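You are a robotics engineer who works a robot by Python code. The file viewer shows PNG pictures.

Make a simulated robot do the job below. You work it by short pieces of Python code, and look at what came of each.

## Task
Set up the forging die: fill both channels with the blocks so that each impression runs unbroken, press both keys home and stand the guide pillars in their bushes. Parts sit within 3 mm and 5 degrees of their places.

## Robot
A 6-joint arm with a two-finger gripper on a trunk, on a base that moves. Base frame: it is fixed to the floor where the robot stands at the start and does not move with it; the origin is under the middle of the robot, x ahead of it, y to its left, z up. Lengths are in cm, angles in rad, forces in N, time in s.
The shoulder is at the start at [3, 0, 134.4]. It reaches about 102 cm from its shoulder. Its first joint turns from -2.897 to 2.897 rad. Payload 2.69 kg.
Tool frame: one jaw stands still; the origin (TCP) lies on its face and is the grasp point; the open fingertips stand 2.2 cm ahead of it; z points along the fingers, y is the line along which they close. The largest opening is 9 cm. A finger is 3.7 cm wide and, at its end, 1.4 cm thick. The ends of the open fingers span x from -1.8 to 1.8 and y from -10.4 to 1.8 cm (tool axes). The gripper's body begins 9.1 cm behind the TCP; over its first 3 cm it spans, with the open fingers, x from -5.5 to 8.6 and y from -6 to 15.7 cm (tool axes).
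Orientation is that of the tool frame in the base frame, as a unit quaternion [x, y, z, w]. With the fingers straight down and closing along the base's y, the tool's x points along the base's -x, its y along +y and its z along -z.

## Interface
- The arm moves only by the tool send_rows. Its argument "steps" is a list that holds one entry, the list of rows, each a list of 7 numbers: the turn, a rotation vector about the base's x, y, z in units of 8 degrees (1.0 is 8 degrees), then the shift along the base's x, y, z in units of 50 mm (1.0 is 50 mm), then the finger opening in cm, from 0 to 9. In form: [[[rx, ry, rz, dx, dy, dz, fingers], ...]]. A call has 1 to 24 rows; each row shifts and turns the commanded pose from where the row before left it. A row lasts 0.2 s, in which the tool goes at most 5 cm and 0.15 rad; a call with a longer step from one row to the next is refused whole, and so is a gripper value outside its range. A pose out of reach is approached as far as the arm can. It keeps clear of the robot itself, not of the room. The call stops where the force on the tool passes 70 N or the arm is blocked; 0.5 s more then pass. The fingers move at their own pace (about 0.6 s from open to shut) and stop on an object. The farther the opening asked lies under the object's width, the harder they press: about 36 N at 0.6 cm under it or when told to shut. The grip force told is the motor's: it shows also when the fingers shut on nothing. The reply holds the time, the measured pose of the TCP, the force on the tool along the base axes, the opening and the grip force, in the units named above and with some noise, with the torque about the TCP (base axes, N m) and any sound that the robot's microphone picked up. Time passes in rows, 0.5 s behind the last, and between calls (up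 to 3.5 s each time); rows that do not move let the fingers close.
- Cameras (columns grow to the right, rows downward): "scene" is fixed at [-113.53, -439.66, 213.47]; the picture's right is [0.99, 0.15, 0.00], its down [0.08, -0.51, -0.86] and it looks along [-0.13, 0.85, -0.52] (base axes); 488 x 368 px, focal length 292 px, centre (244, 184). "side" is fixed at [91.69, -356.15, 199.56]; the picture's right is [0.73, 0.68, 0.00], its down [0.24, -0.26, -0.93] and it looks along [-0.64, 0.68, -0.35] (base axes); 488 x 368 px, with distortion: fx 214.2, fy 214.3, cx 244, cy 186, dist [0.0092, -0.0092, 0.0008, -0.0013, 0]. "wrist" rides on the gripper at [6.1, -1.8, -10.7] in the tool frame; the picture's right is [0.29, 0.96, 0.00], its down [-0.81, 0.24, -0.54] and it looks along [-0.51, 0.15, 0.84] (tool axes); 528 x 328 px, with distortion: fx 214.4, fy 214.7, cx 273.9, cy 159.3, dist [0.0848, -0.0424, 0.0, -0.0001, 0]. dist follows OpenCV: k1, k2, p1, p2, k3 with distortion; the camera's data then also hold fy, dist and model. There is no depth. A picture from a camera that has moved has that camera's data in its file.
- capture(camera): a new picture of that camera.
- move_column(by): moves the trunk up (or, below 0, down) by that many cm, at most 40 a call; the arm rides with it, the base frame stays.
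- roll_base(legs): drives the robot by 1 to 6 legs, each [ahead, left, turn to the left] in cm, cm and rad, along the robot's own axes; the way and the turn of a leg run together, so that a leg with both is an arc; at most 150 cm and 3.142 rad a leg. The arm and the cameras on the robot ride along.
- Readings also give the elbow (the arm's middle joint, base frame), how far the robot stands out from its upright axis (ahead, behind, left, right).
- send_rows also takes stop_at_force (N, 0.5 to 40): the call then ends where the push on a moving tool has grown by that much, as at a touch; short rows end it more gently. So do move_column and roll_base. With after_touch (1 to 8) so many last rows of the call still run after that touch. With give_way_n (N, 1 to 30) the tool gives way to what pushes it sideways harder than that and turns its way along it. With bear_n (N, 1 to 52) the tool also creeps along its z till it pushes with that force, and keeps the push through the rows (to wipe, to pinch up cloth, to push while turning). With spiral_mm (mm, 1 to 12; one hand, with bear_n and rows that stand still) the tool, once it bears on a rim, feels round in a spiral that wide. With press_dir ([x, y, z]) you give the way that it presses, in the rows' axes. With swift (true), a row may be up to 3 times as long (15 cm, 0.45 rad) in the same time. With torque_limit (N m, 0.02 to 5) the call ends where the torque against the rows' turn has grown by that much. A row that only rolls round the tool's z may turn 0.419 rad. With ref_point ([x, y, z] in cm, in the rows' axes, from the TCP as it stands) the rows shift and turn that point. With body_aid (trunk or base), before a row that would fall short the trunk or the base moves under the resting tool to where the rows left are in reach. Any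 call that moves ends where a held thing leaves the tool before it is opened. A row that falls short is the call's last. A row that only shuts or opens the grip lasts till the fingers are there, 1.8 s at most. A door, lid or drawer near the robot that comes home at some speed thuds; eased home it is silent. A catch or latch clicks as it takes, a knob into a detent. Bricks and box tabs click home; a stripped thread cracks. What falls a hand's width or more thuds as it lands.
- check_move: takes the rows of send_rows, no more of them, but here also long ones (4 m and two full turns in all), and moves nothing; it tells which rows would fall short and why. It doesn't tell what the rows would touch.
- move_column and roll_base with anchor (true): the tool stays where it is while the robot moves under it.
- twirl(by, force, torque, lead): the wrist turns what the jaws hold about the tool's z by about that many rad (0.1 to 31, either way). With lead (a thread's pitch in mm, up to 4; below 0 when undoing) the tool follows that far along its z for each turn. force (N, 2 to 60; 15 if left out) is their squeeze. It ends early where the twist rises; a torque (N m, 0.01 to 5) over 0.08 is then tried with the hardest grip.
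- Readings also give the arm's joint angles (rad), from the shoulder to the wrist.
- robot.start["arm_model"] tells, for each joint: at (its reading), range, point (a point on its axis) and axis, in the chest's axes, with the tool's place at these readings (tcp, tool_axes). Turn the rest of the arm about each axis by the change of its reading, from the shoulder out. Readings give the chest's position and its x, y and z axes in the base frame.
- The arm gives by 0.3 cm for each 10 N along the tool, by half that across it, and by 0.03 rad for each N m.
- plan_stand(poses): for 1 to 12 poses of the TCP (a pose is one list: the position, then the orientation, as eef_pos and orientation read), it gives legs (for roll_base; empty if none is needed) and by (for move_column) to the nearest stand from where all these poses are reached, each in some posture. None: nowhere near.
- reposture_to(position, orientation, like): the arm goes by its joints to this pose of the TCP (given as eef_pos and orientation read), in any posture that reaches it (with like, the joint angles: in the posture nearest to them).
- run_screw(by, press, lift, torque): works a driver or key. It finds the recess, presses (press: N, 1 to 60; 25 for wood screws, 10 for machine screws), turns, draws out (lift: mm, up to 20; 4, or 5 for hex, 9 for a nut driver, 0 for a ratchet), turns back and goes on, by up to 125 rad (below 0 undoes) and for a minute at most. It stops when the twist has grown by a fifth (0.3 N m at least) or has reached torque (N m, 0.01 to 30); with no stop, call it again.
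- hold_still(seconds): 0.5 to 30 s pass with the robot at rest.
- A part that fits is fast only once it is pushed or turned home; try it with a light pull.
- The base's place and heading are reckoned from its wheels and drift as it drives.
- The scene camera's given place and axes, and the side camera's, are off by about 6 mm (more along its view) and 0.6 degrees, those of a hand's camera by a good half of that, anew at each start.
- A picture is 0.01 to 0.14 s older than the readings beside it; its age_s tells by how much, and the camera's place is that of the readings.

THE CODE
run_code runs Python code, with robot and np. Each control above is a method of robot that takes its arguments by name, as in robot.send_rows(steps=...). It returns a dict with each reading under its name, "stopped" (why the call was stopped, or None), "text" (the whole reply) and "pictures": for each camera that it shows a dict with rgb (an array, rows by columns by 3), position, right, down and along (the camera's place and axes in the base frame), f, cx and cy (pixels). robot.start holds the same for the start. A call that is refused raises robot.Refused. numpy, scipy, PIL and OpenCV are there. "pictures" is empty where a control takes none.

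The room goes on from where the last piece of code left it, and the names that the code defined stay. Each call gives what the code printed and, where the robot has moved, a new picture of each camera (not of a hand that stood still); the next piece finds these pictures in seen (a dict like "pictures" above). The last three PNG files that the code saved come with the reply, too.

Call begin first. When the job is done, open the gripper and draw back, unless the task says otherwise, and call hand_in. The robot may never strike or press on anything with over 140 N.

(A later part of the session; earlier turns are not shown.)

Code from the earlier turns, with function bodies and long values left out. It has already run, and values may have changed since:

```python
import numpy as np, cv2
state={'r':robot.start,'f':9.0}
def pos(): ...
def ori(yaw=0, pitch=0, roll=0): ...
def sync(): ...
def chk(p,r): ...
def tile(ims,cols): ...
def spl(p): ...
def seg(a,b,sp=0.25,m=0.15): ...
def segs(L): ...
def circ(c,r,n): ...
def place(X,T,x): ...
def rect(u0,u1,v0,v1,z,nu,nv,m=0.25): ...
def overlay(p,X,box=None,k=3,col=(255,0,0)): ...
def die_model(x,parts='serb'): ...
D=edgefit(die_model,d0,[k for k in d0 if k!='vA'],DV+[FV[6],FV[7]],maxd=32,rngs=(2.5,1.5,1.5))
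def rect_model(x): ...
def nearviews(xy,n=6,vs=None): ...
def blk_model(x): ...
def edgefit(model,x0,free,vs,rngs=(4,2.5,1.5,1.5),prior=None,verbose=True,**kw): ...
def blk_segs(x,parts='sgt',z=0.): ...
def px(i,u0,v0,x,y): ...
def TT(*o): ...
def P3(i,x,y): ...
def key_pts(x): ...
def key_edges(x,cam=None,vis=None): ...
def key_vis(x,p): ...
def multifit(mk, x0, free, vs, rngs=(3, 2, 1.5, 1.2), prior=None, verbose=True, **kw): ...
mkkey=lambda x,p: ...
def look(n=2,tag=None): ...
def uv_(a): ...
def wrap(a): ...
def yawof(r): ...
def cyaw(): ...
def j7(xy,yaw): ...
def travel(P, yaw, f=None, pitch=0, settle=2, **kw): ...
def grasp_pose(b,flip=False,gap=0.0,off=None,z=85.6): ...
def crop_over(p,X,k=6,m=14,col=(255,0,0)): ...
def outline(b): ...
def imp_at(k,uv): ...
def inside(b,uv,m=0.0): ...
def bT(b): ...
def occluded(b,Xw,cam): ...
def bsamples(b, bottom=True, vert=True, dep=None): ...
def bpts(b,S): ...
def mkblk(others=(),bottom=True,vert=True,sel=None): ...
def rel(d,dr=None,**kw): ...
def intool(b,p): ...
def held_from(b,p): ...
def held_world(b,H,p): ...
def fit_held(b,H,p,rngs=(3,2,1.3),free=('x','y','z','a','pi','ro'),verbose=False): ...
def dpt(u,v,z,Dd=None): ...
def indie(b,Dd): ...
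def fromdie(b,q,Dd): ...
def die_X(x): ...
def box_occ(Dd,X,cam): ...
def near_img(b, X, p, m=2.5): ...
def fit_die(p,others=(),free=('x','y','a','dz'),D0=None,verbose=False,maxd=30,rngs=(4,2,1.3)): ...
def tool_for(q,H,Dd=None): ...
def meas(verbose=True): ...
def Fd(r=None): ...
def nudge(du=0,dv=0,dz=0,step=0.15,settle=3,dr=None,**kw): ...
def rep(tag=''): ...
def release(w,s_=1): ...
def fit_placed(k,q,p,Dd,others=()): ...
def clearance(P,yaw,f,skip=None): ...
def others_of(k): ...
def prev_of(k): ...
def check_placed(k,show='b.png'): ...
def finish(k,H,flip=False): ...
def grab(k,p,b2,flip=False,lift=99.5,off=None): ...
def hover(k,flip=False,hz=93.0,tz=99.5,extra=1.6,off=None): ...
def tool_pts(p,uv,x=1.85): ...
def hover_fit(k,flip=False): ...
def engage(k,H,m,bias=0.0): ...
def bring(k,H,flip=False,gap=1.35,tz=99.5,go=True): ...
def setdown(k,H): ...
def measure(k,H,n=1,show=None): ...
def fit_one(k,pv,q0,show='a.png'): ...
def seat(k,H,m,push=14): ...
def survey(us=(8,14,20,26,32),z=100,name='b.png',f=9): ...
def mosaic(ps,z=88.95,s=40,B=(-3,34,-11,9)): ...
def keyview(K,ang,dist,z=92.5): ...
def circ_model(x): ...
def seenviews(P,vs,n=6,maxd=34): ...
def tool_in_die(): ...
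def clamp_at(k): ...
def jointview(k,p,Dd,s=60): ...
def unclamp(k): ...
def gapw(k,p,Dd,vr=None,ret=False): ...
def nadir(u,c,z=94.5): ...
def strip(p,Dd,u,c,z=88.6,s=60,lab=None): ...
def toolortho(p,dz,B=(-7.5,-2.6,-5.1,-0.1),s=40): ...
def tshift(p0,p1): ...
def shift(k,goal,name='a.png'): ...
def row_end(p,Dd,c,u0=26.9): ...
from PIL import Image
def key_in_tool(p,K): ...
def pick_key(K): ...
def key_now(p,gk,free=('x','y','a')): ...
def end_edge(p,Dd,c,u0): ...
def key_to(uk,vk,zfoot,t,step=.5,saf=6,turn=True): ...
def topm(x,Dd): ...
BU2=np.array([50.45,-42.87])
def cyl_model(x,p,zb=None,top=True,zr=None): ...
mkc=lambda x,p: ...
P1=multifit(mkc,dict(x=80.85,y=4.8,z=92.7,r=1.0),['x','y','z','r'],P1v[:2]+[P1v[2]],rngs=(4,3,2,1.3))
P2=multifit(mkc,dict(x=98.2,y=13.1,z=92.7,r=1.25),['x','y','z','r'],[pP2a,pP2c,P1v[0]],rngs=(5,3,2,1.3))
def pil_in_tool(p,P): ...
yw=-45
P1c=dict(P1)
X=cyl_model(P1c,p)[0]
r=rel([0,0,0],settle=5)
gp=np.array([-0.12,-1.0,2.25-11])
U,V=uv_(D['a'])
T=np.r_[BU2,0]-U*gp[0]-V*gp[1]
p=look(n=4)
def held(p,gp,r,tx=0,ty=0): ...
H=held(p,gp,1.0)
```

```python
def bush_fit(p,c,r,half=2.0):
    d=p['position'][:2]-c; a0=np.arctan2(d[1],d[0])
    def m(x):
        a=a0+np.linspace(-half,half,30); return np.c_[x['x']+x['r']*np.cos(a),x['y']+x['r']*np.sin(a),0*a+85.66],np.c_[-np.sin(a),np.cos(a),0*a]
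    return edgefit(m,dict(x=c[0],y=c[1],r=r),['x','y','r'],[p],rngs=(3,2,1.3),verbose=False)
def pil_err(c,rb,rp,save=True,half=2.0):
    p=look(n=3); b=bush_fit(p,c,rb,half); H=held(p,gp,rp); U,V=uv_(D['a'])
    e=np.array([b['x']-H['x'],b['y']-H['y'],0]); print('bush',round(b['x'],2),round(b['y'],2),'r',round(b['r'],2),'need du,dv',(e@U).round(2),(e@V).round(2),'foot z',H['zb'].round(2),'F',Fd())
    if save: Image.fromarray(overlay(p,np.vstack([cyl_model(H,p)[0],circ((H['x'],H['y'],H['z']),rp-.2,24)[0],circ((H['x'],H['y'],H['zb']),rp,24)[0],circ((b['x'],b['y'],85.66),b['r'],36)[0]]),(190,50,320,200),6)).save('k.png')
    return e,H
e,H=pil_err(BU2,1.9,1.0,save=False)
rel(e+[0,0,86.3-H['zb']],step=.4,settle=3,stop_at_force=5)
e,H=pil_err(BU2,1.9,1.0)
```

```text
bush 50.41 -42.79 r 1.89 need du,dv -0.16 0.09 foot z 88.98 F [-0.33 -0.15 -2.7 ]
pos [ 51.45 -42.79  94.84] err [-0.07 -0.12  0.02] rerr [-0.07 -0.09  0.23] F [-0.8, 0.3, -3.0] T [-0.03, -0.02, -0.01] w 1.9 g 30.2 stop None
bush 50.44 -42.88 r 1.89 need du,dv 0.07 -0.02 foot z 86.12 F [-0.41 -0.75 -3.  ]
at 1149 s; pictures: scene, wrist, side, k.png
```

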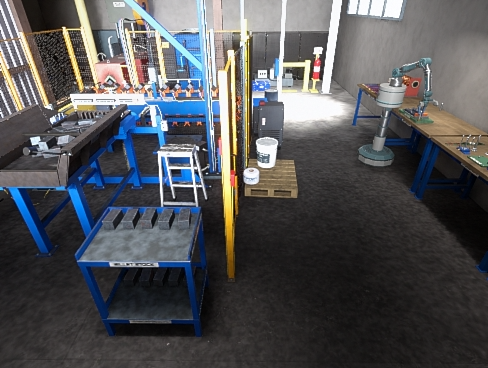

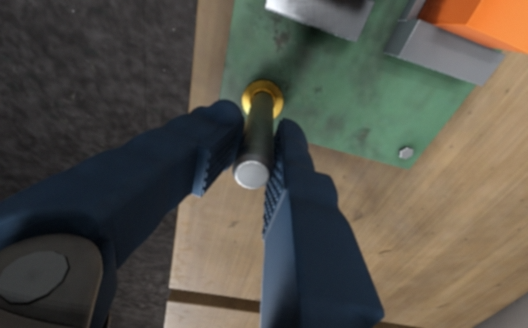

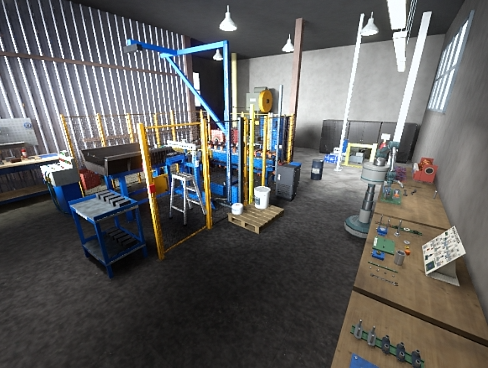

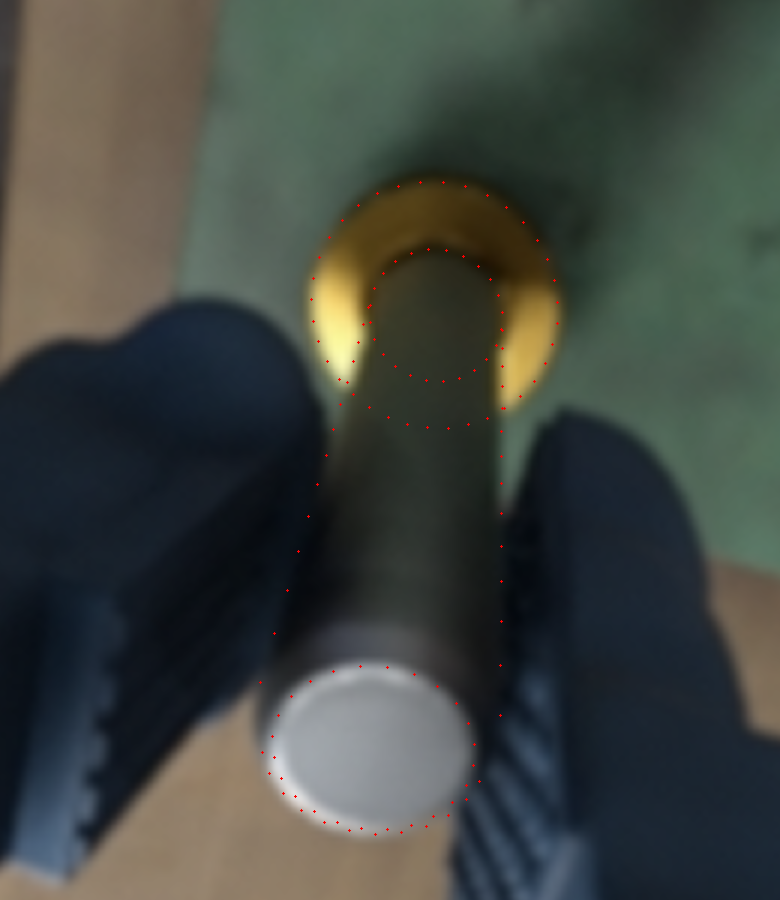

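```python
nudge(0.04,0,0,settle=1)
def sink(n,dz=-0.3,lim=5):
    for i in range(n):
        r=nudge(0,0,dz,step=.12,settle=3)
        F=Fd(); print('foot',(pos()[2]+gp[2]).round(2),F,r['wrist_torque'],r['width'])
        if F[2]>lim or np.hypot(*F[:2])>7: break
sink(7)
```

```text
foot 85.88 [ 0.56 -0.99 -2.8 ] [0.03, -0.05, 0.0] 1.9
foot 85.6 [ 0.43 -1.18 -2.7 ] [-0.01, 0.02, 0.03] 1.9
foot 85.15 [-0.84 -0.18 -2.  ] [-0.04, -0.02, 0.01] 1.9
foot 85.04 [ 0.78 -0.22 -2.8 ] [-0.02, -0.02, -0.01] 1.9
foot 84.72 [-0.17 -1.19 -2.2 ] [-0.06, 0.08, 0.02] 1.9
foot 84.39 [ 0.19 -0.74 -2.2 ] [-0.04, 0.05, 0.0] 1.9
foot 84.17 [-0.54  0.48 -2.2 ] [-0.02, -0.06, -0.01] 1.9
at 1159 s; pictures: scene, wrist, side
```

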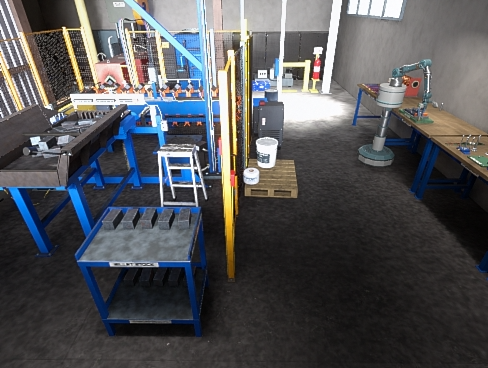

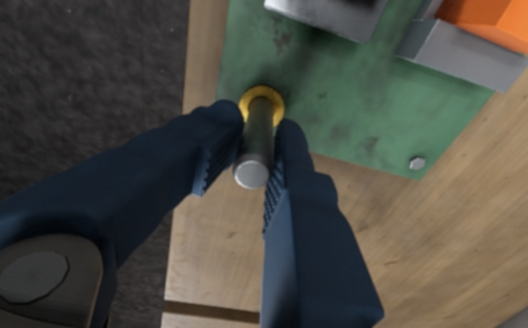

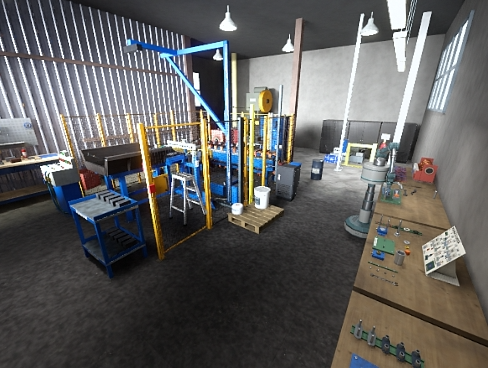

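```python
sink(10,dz=-0.25,lim=6)
```

```text
foot 83.89 [ 0.26 -1.66 -1.5 ] [-0.03, 0.11, 0.0] 1.9
foot 83.63 [ 2.01 -0.09 -1.9 ] [-0.12, -0.01, 0.05] 1.9
foot 83.38 [ 3.06 -2.57 -1.4 ] [-0.19, 0.17, 0.01] 1.9
foot 83.05 [ 0.84  0.18 -2.8 ] [-0.05, 0.02, 0.02] 1.9
foot 82.73 [ 1.52 -0.63 -2.2 ] [-0.08, 0.09, 0.02] 1.9
foot 82.58 [-0.24 -2.29  3.8 ] [0.03, 0.18, 0.0] 1.9
foot 82.57 [-2.64  0.59  9.  ] [0.12, 0.13, -0.03] 1.9
at 1168 s; pictures: scene, wrist, side
```

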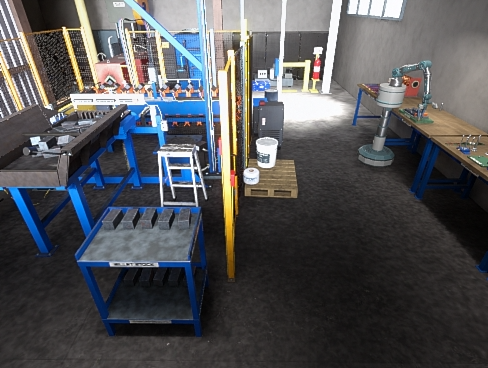

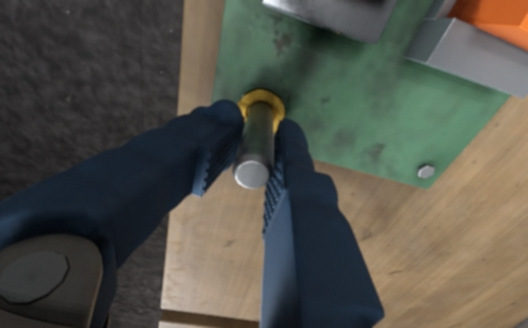

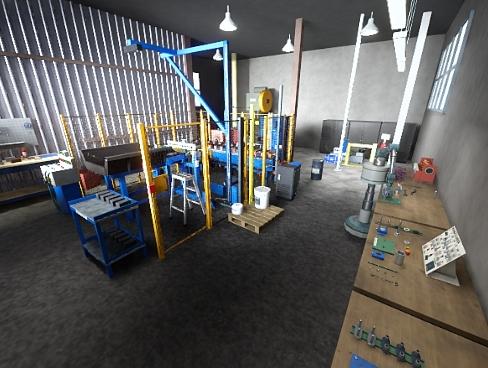

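```python
sink(2,dz=-0.15,lim=14)
nudge(0,0,0.5,step=.15,settle=3); print(Fd(),pos()[2]+gp[2])
state['f']=4.2; nudge(settle=4); nudge(0,0.6,0,step=.3,settle=2); print(Fd())
nudge(0,0,8.5,step=1.0,settle=2); sync()
p=look(n=3)
Q1=multifit(mkc,dict(x=BU2[0],y=BU2[1],z=93.55,r=1.0,zb=85.7),['x','y','z'],[p],rngs=(3,2,1.3),prior=dict(z=.3))
```

```text
foot 82.57 [-0.23 -0.88 11.4 ] [0.13, 0.11, -0.04] 1.9
foot 82.57 [-2.21 -1.29 15.6 ] [0.14, 0.23, -0.03] 1.9
[ 0.68 -0.91  3.4 ] 82.58
[-0.21 -0.07 -0.7 ]
{'x': 50.56, 'y': -43.07, 'z': 93.11, '_med': 0.23, '_n': 42}
at 1177 s; pictures: scene, wrist, side
```

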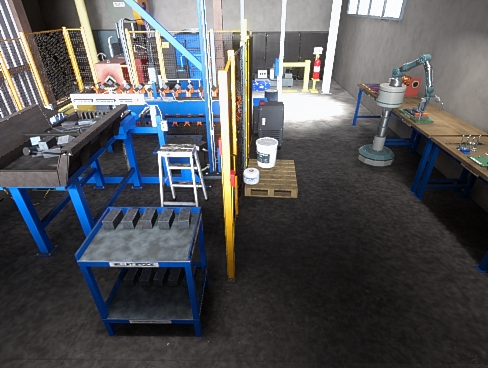

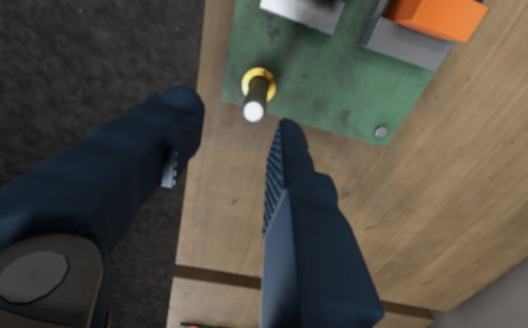

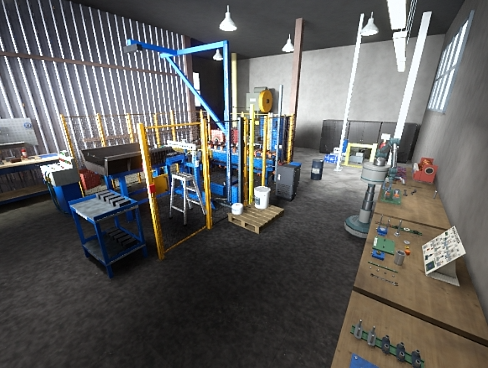

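```python
c=state['cp']; travel([c[0],c[1],102],cyaw(),settle=0)
travel([60,-15,102],-45,f=8,settle=0)
BU1=dpt(-6.55,5.86,0)[:2]; print(BU1)
B1v=[]
for P,yaw in (((BU1[0],BU1[1]+1.3,102),0),((BU1[0],BU1[1]+1.3,95),0),((BU1[0]+3,BU1[1]+1.8,92),0)):
    travel(P,yaw,f=8); p=look(n=3); B1v.append(p)
    a=edgefit(circ_model,dict(x=BU1[0],y=BU1[1],z=85.66,r=2.15),['x','y','r'],[p],rngs=(4,2,1.3))
    b=edgefit(circ_model,dict(x=a['x'],y=a['y'],z=85.66,r=1.4),['x','y','r'],[p],rngs=(3,2,1.3))
print(state['r']['joint angles'])
```

```text
[57.72  3.79]
{'x': 57.78, 'y': 3.72, 'r': 2.14, '_med': 0.05, '_n': 31}
{'x': 57.7, 'y': 3.73, 'r': 1.32, '_med': 0.13, '_n': 31}
{'x': 57.92, 'y': 3.71, 'r': 2.15, '_med': 0.11, '_n': 31}
{'x': 57.78, 'y': 3.68, 'r': 1.29, '_med': 0.21, '_n': 31}
{'x': 57.78, 'y': 3.75, 'r': 2.12, '_med': 0.05, '_n': 31}
{'x': 57.79, 'y': 3.74, 'r': 1.41, '_med': 0.05, '_n': 27}
[-0.014, 0.986, 0.0, 2.323, -0.002, -0.171, 0.019]
at 1184 s; pictures: scene, wrist, side
```

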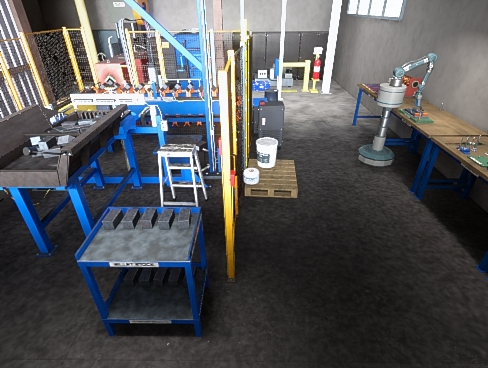

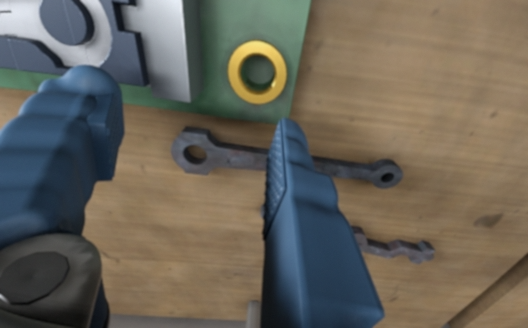

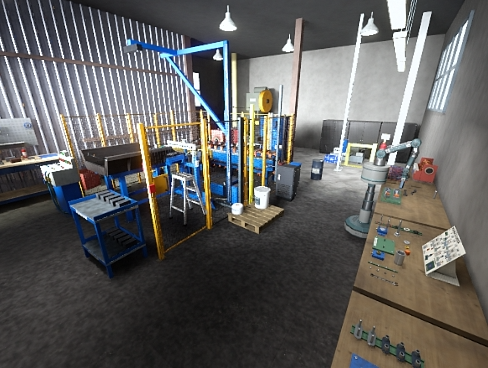

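```python
BU1=np.array([57.79,3.74])
c=state['cp']; travel([c[0],c[1],101],0,settle=0)
yw=9; U,V=uv_(yw); P2['r']=1.25; P2['z']=92.9; C=np.array([P2['x'],P2['y'],0])
T=C+V*(1.25+.9)
print(clearance(T+[0,0,90.6],yw,5,skip='P2'),chk(T+[0,0,90.6],ori(yw))['text'])
travel(T-U*5+[0,0,99],yw,f=5.0); sync()
r=rel(T+[0,0,96.2]-state['cp'],step=.5,settle=2,stop_at_force=8); print(r['stopped'])
p=look(n=3); print(pil_in_tool(p,P2))
Image.fromarray(overlay(p,np.vstack([cyl_model(P2,p)[0],circ((P2['x'],P2['y'],92.9),1.05,24)[0]]),(160,40,360,200),4)).save('k.png')
```

```text
[(1.7, 'wall'), (2.3, 'K2'), (15.2, 'P1')] every row is in reach
pos [97.93 15.02 96.13] err [ 0.05 -0.13 -0.07] rerr [ 0.01 -0.11 -0.  ] F [-1.0, -0.3, 0.3] T [0.01, 0.01, 0.01] w 4.98 g 0.1 stop None
None
[-0.   -2.   -3.25]
at 1192 s; pictures: scene, wrist, side, k.png
```

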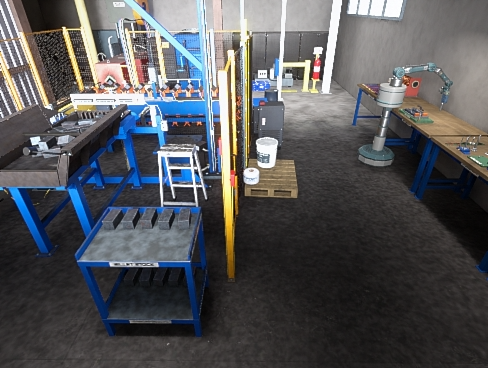

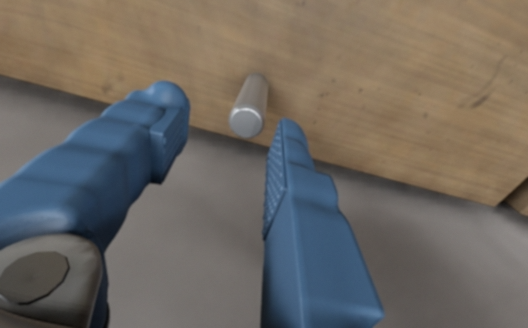

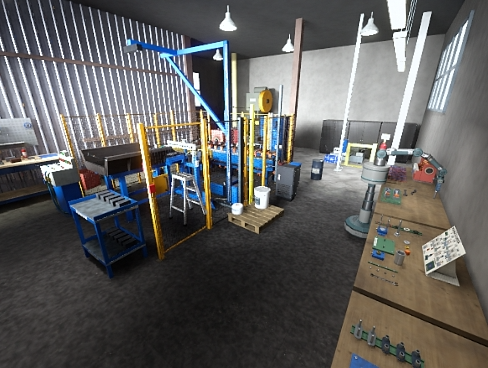

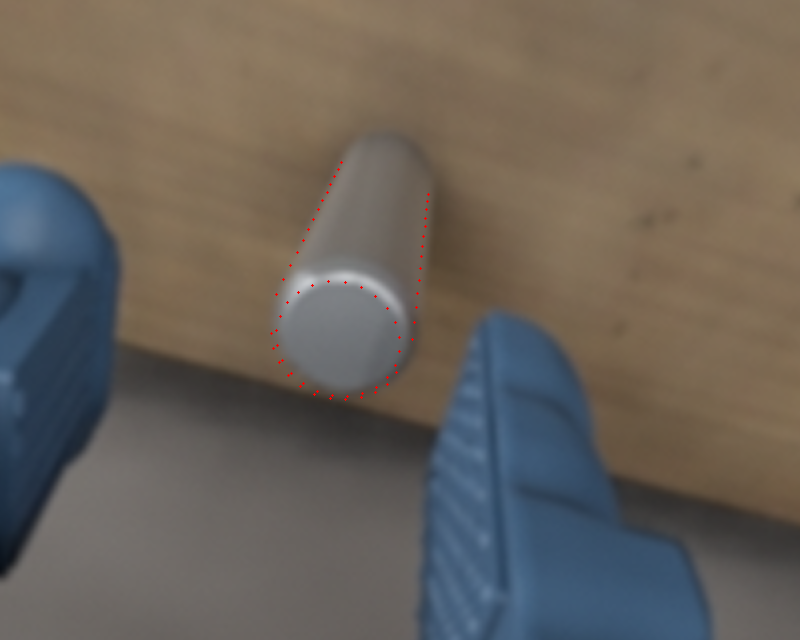

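```python
r=rel([0,0,-5.5]+V*0.1,step=.7,settle=2,stop_at_force=4); print(r['stopped'])
p=look(n=4)
P2b=multifit(mkc,P2,['x','y'],[p],rngs=(3,2,1.3)); print(pil_in_tool(p,P2b))
Image.fromarray(overlay(p,np.vstack([cyl_model(P2b,p)[0],circ((P2b['x'],P2b['y'],92.9),1.05,24)[0]]),(130,60,330,260),4)).save('k.png')
```

```text
pos [97.99 15.02 90.66] err [ 0.13 -0.23 -0.04] rerr [ 0.01 -0.11 -0.  ] F [0.1, 0.6, 0.6] T [0.0, -0.04, 0.02] w 4.98 g 0.0 stop None
None
{'x': 98.11, 'y': 13.11, '_med': 0.11, '_n': 36}
[-0.23 -1.97  2.22]
at 1194 s; pictures: scene, wrist, side, k.png
```

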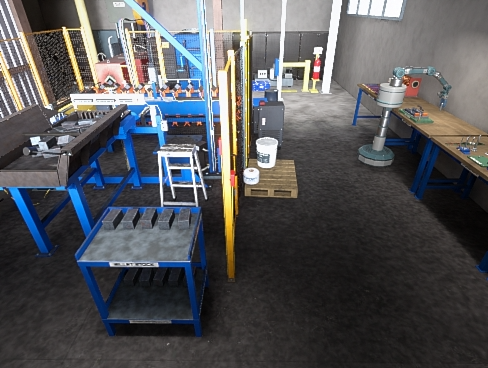

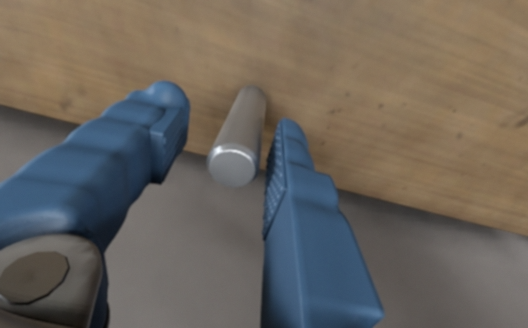

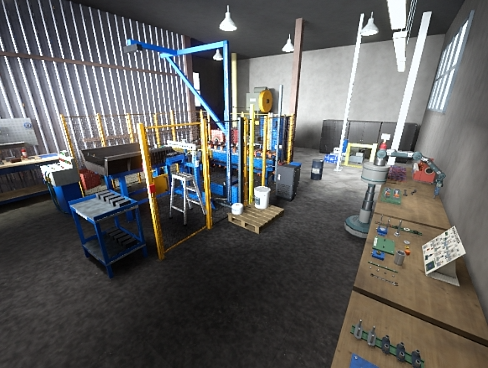

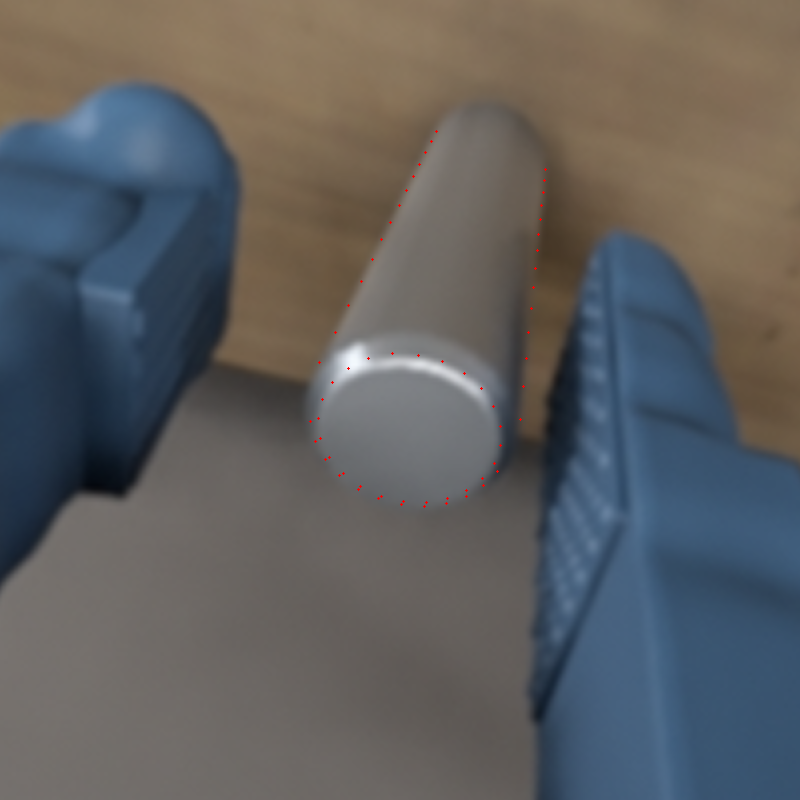

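```python
rel(-U*0.1-V*0.64,step=.2,settle=3)
p=look(n=2); print(pil_in_tool(p,P2b))
state['f']=3.1; rel([0,0,0],settle=3)
state['f']=1.6; r=rel([0,0,0],settle=5)
p=look(n=2); g2=pil_in_tool(p,P2b); print(g2)
rel([0,0,2],step=.5,settle=2)
p=look(n=3)
gp=np.array([g2[0]+.05,-1.25,g2[2]-11]); H=held(p,gp,1.25)
Image.fromarray(overlay(p,np.vstack([cyl_model(H,p)[0],circ((H['x'],H['y'],H['z']),1.05,24)[0],circ((H['x'],H['y'],H['zb']),1.25,24)[0]]),(190,50,320,200),6)).save('k.png')
```

```text
pos [98.01 14.5  90.69] err [ 0.14 -0.1  -0.01] rerr [ 0.01 -0.11 -0.  ] F [0.6, 0.2, -0.6] T [0.0, 0.0, 0.0] w 4.98 g 0.0 stop None
[-0.04 -1.38  2.22]
pos [97.97 14.53 90.73] err [ 0.1  -0.07  0.03] rerr [0. 0. 0.] F [0.0, 0.4, -0.6] T [-0.01, 0.01, -0.03] w 3.06 g 0.0 stop None
pos [97.91 14.39 90.81] err [ 0.04 -0.21  0.11] rerr [-0.23 -0.02 -0.11] F [1.3, -2.8, 2.5] T [-0.11, -0.05, 0.02] w 2.42 g 28.9 stop None
[-0.05 -1.25  2.12]
pos [98.02 14.59 92.62] err [ 0.15 -0.01 -0.08] rerr [-0.02  0.23  0.  ] F [0.0, -0.1, -3.4] T [0.03, 0.02, -0.02] w 2.42 g 29.2 stop None
at 1200 s; pictures: scene, wrist, side, k.png
```

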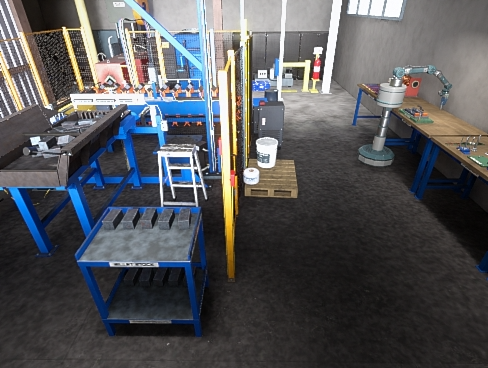

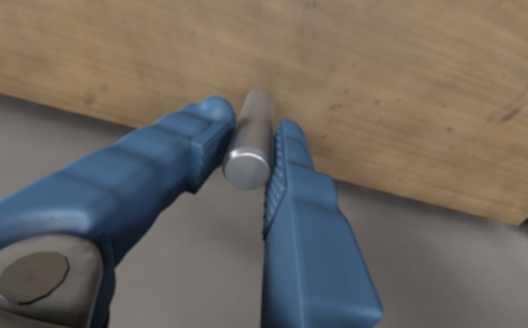

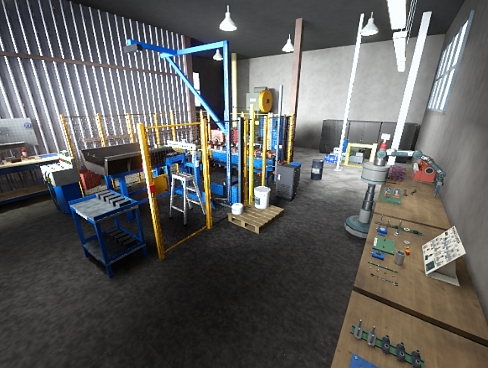

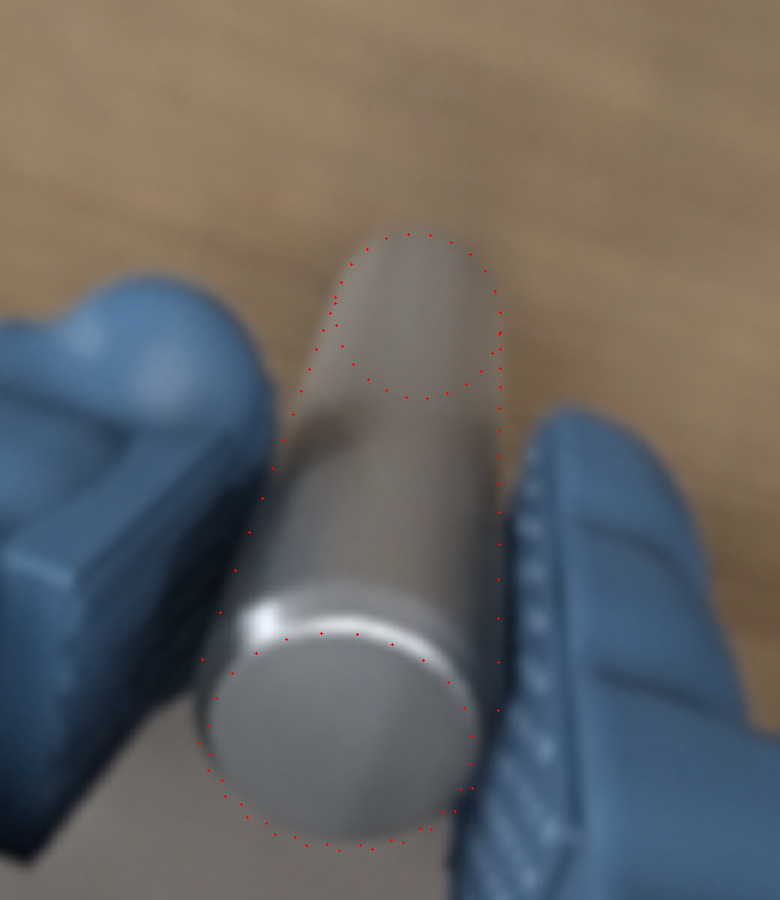

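```python
gp=np.array([-0.12,-1.25,2.15-11])
rel([-1,0,7.5],step=2,settle=1)
T=np.r_[BU1,0]-np.array([gp[0],gp[1],0])
travel([75,8,100],3,settle=0)
travel(T+[0,0,100],0,settle=0)
travel(T+[0,0,97.5],0,settle=3)
e,H=pil_err(BU1,2.14,1.25); print(e)
```

```text
pos [ 97.07  14.42 100.13] err [ 0.2  -0.18 -0.07] rerr [-0.02  0.23  0.  ] F [0.4, -1.0, -4.7] T [0.05, 0.02, -0.01] w 2.42 g 28.7 stop None
bush 57.83 3.76 r 2.14 need du,dv -0.17 0.18 foot z 88.7 F [ 0.42 -0.57 -3.5 ]
[0.15 0.19 0.  ]
at 1206 s; pictures: scene, wrist, side, k.png
```

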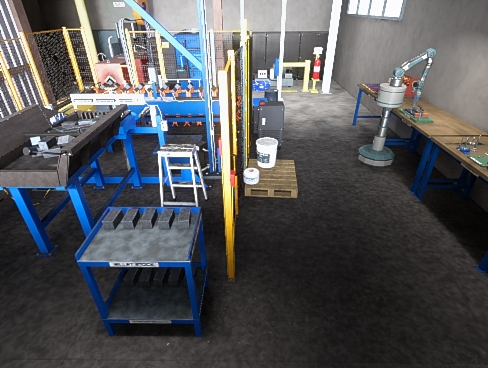

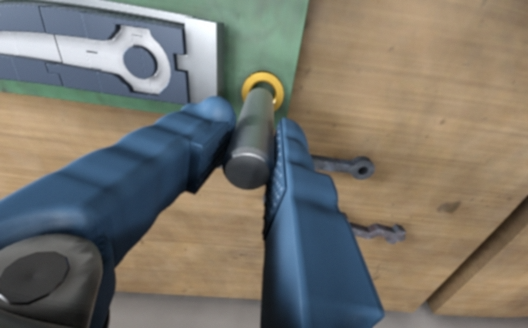

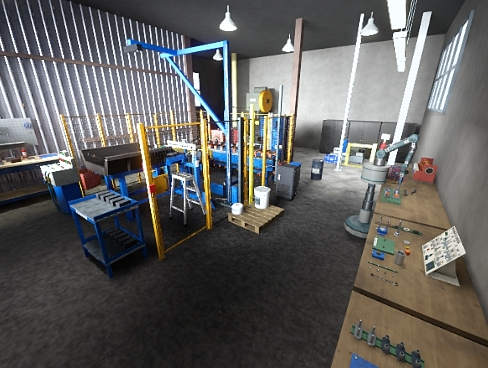

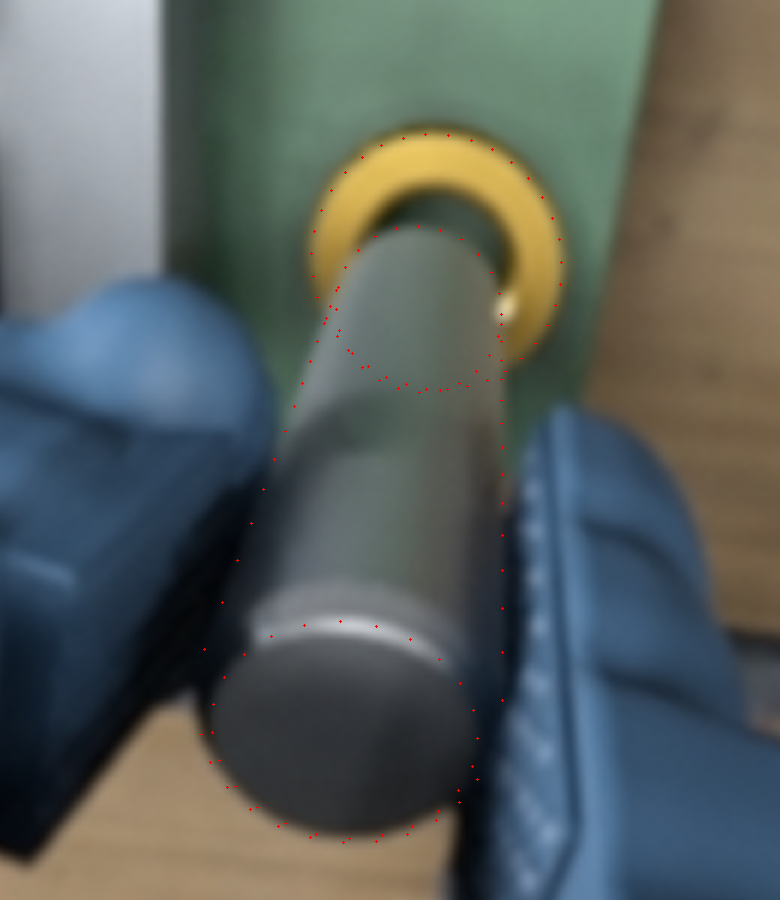

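```python
rel(e+[0,0,86.3-H['zb']],step=.4,settle=3,stop_at_force=5)
e,H=pil_err(BU1,2.14,1.25); print(e)
if np.linalg.norm(e)>0.09:
    rel(e*0.8,step=.1,settle=3); e,H=pil_err(BU1,2.14,1.25); print(e)
```

```text
pos [58.17  5.09 95.02] err [ 0.11 -0.09 -0.08] rerr [0.11 0.11 0.  ] F [-0.1, 0.1, -4.2] T [0.06, 0.01, -0.03] w 2.42 g 28.4 stop None
bush 57.82 3.77 r 2.13 need du,dv 0.07 -0.2 foot z 86.31 F [-0.11 -0.08 -4.2 ]
[-0.19 -0.1   0.  ]
pos [58.01  5.03 95.19] err [ 0.1  -0.08  0.09] rerr [0.11 0.11 0.  ] F [-0.1, 0.7, -3.2] T [0.03, -0.04, 0.01] w 2.42 g 29.3 stop None
bush 57.8 3.69 r 2.13 need du,dv 0.09 -0.11 foot z 86.31 F [-0.71  0.   -3.2 ]
[-0.09 -0.1   0.  ]
at 1210 s; pictures: scene, wrist, side, k.png
```

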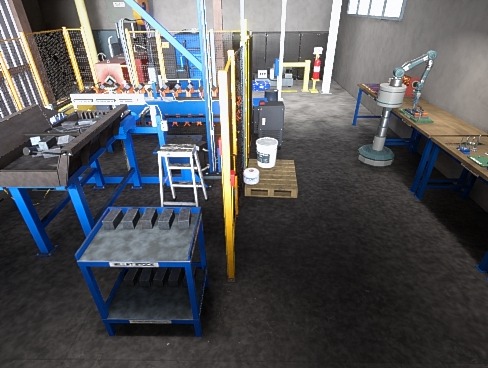

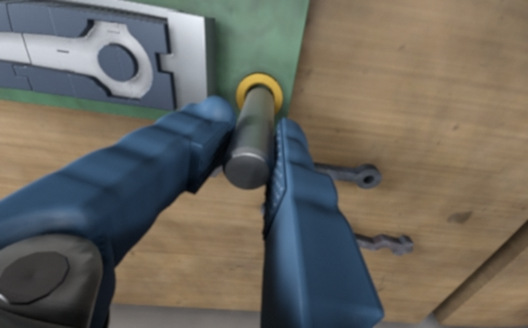

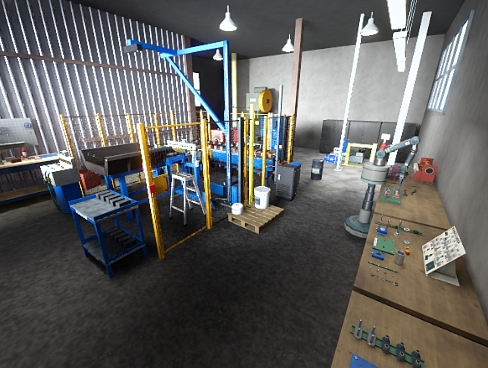

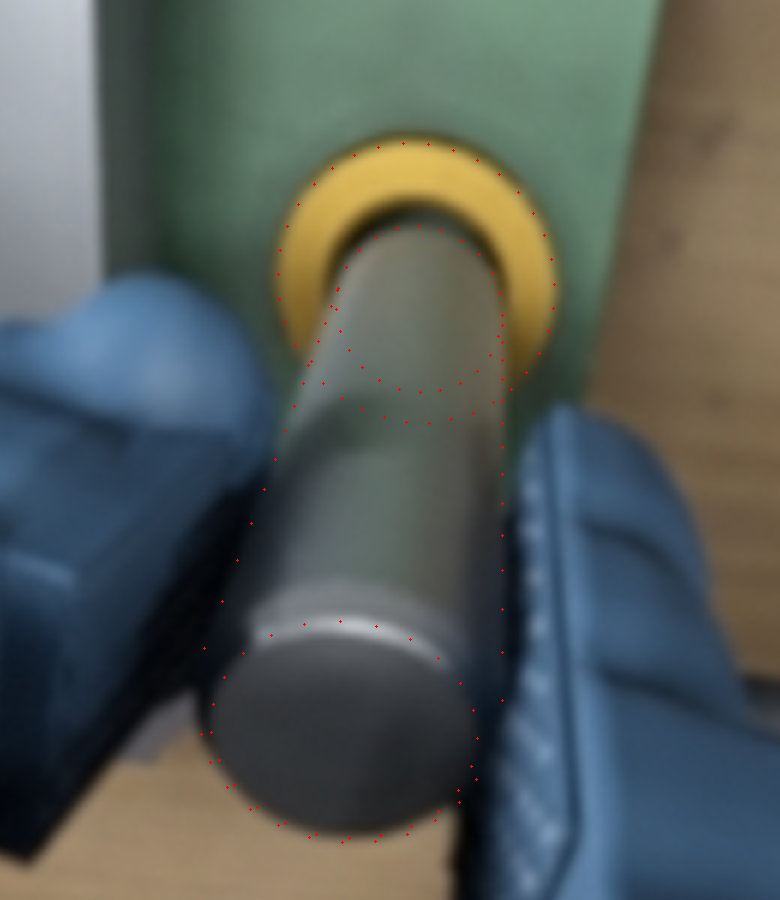

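```python
rel([-0.06,-0.06,-0.2],step=.1,settle=2)
sink(8,dz=-0.28,lim=4)
```

```text
pos [58.03  4.82 94.87] err [ 0.18 -0.23 -0.03] rerr [0.11 0.11 0.  ] F [-0.2, 0.4, -3.4] T [0.03, -0.03, -0.04] w 2.42 g 29.4 stop None
foot 85.73 [ 0.18 -0.84 -3.8 ] [0.06, 0.01, -0.02] 2.42
foot 85.5 [ 0.73 -1.22 -3.3 ] [0.04, -0.02, -0.01] 2.42
foot 85.39 [-1.63 -0.77 -5.  ] [0.08, 0.07, 0.01] 2.42
foot 85.1 [-0.03 -0.9  -4.  ] [0.07, 0.04, 0.01] 2.42
foot 84.74 [-2.07  1.72 -4.9 ] [0.26, -0.1, 0.0] 2.42
foot 84.43 [-1.57  0.33 -3.7 ] [0.06, -0.01, -0.01] 2.36
foot 84.4 [ 0.67  0.41 -3.6 ] [0.03, 0.01, -0.02] 2.36
foot 84.03 [-0.58  0.19 -4.2 ] [0.02, 0.0, -0.01] 2.36
at 1222 s; pictures: scene, wrist, side
```

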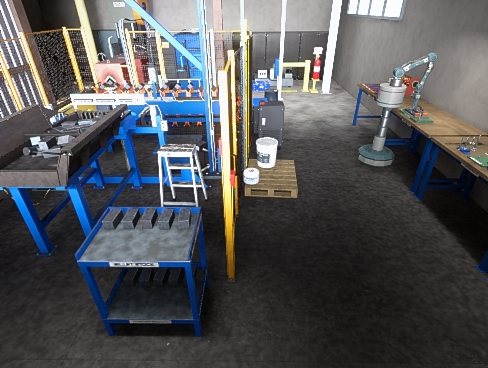

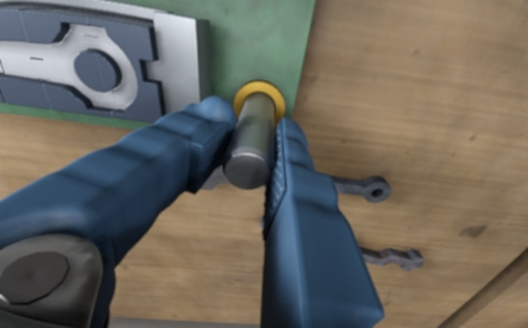

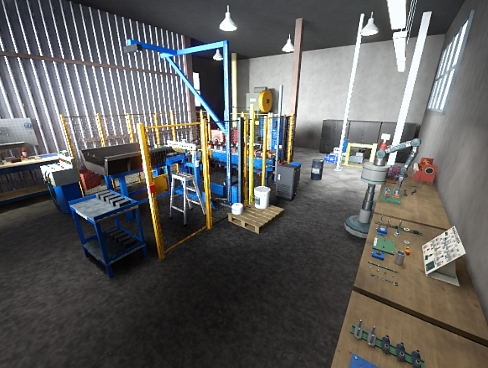

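```python
sink(10,dz=-0.25,lim=10)
```

```text
foot 83.67 [ 0.56  1.03 -4.7 ] [0.07, 0.0, 0.0] 2.37
foot 83.46 [ 0.21 -0.64 -4.3 ] [0.04, 0.03, 0.01] 2.37
foot 83.15 [-2.62  0.08 -4.  ] [0.12, -0.03, 0.01] 2.37
foot 82.96 [ 0.03  0.2  -3.3 ] [0.08, 0.01, -0.04] 2.37
foot 82.8 [-0.22  0.54 -4.  ] [0.07, 0.0, -0.01] 2.37
foot 82.63 [-0.96  0.34  2.7 ] [-0.03, -0.03, -0.01] 2.36
foot 82.62 [-0.67 -0.41 10.  ] [-0.04, -0.06, 0.0] 2.36
foot 82.62 [-1.73 -0.76 15.7 ] [-0.04, -0.03, -0.02] 2.36
at 1232 s; pictures: scene, wrist, side
```

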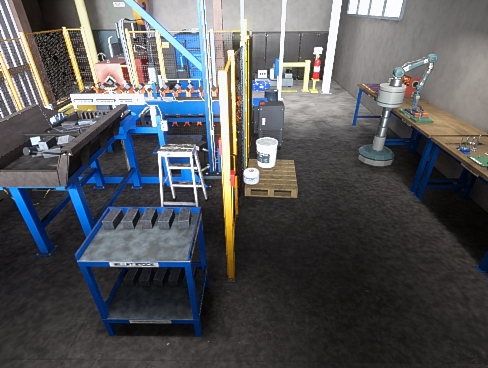

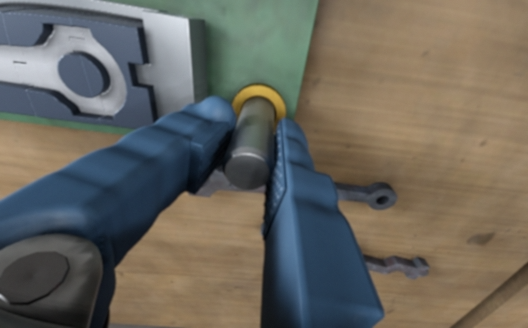

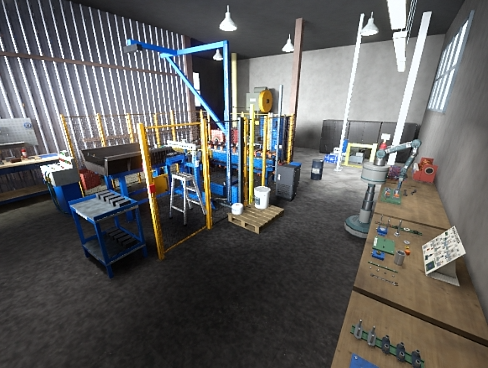

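```python
nudge(0,0,0.5,step=.15,settle=3); print(Fd())
state['f']=4.4; nudge(settle=4); rel([0,0.6,0],step=.3,settle=2)
rel([0,0,9],step=1.0,settle=2); sync()
pE1=look(n=3)
```

```text
[-1.45  1.12 -1.1 ]
pos [58.03  5.44 91.3 ] err [ 0.18 -0.21  0.14] rerr [ 0.11  0.23 -0.11] F [0.8, 0.1, -0.3] T [-0.03, -0.01, 0.02] w 4.4 g 0.1 stop None
pos [ 57.98   5.39 100.22] err [ 0.13 -0.26  0.06] rerr [ 0.11  0.11 -0.11] F [-0.3, 0.2, -0.7] T [0.01, 0.04, 0.02] w 4.4 g 0.0 stop None
at 1239 s; pictures: scene, wrist, side
```

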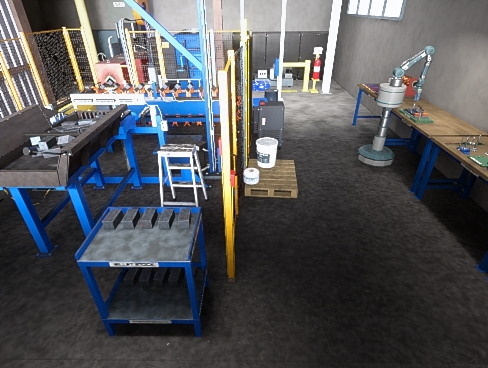

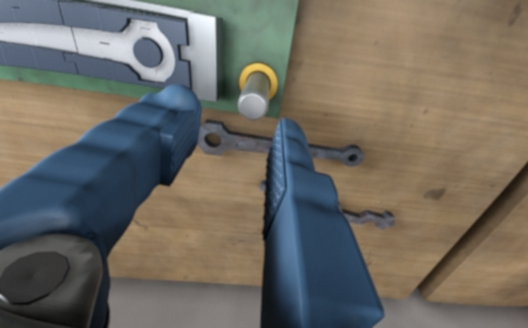

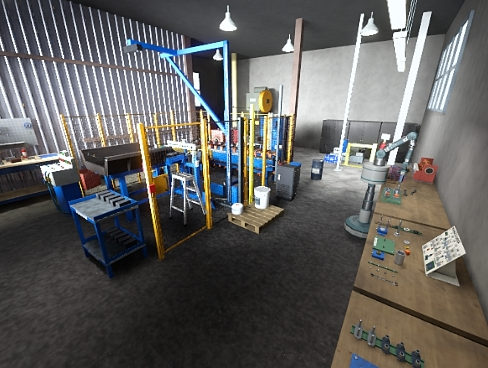

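```python
travel([60,-6,100.5],-45,f=9,settle=0)
ps=survey(us=(6,11,16,21,26,31),z=100)
Image.fromarray(mosaic(ps)).save('final.png')
print([(round(d['x'],2),round(d['y'],2),round(d['a'],2)) for _,d in ps])
```

```text
[(52.93, -3.51, -81.64), (52.98, -4.1, -81.65), (52.97, -3.46, -81.66), (52.93, -3.6, -81.63), (52.9, -3.66, -81.56), (52.91, -3.6, -81.56)]
at 1248 s; pictures: scene, wrist, side, final.png
```

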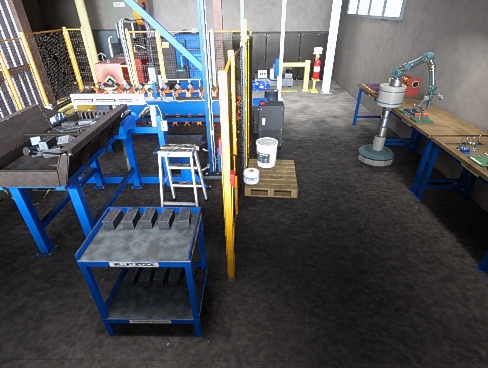

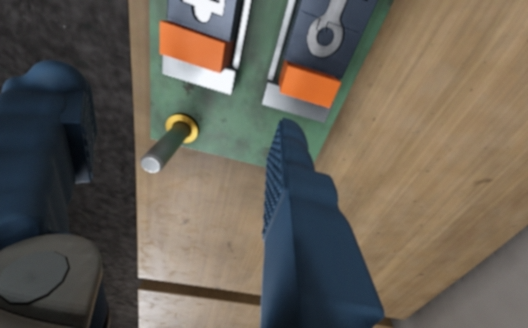

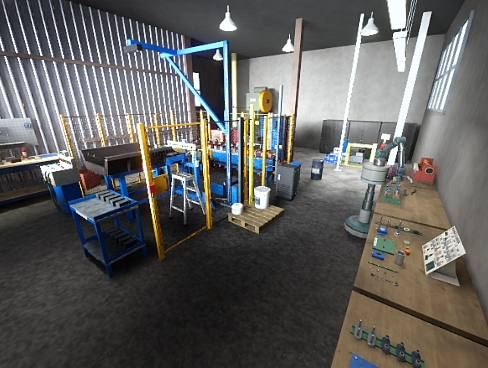

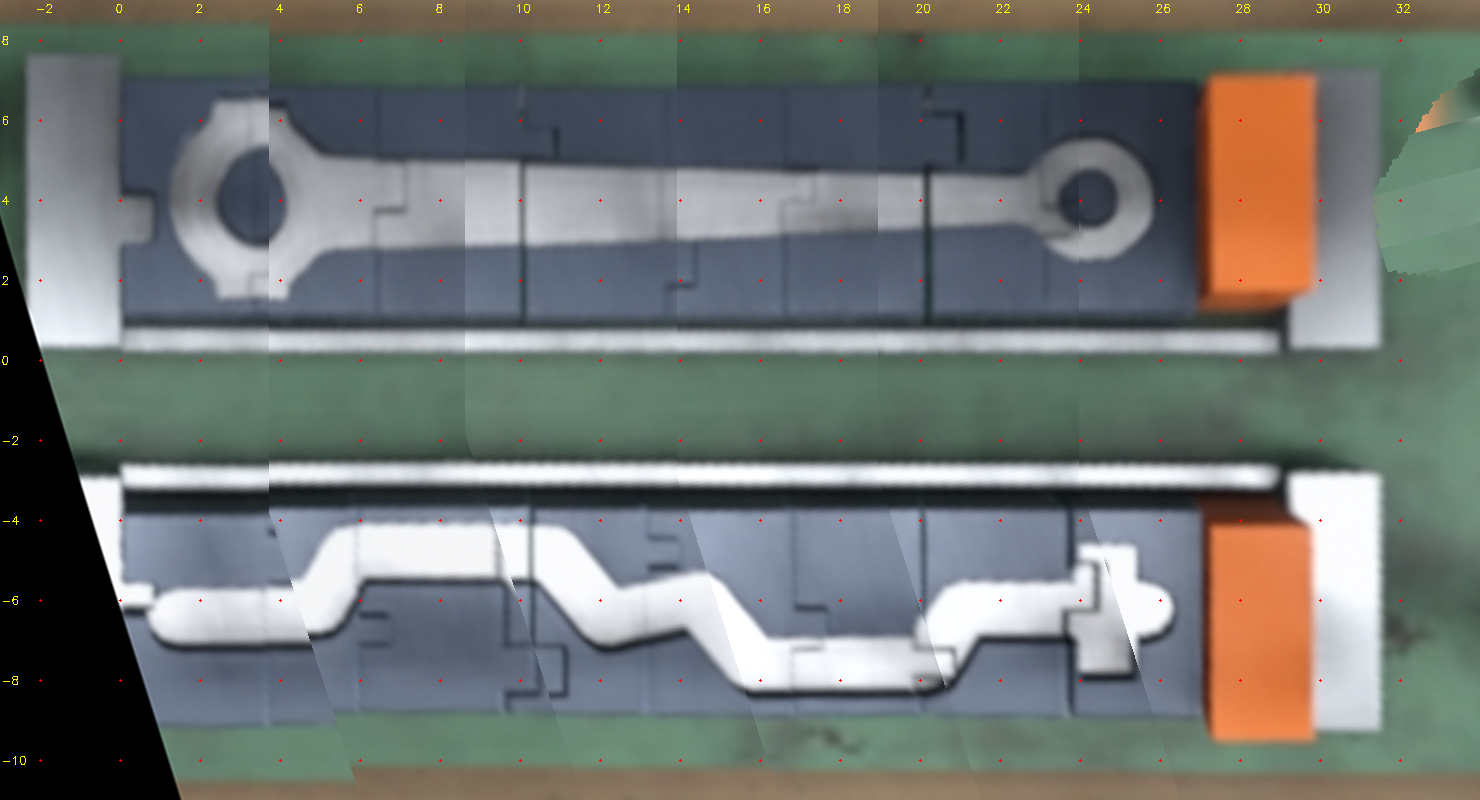

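```python
d=dict(ps[1][1]); d.update(x=52.93,y=-3.53); ps[1]=(ps[1][0],d)
Image.fromarray(mosaic(ps)).save('final.png')
travel(dpt(24,4,112),D['a'],f=9,settle=1); pa=look(n=3)
travel([64,-14,114],-40,f=9,settle=0)
travel([62,-10,114],8,f=9); pb=look(n=3)
travel([66,10,114],8,f=9); pc=look(n=3)
Image.fromarray(tile([cv2.resize(q['rgb'],None,fx=1.5,fy=1.5,interpolation=cv2.INTER_CUBIC) for q in (pa,pb,pc,ps[0][0])],2)).save('ov.png')
```

```text
at 1256 s; pictures: scene, wrist, side, final.png, ov.png
```

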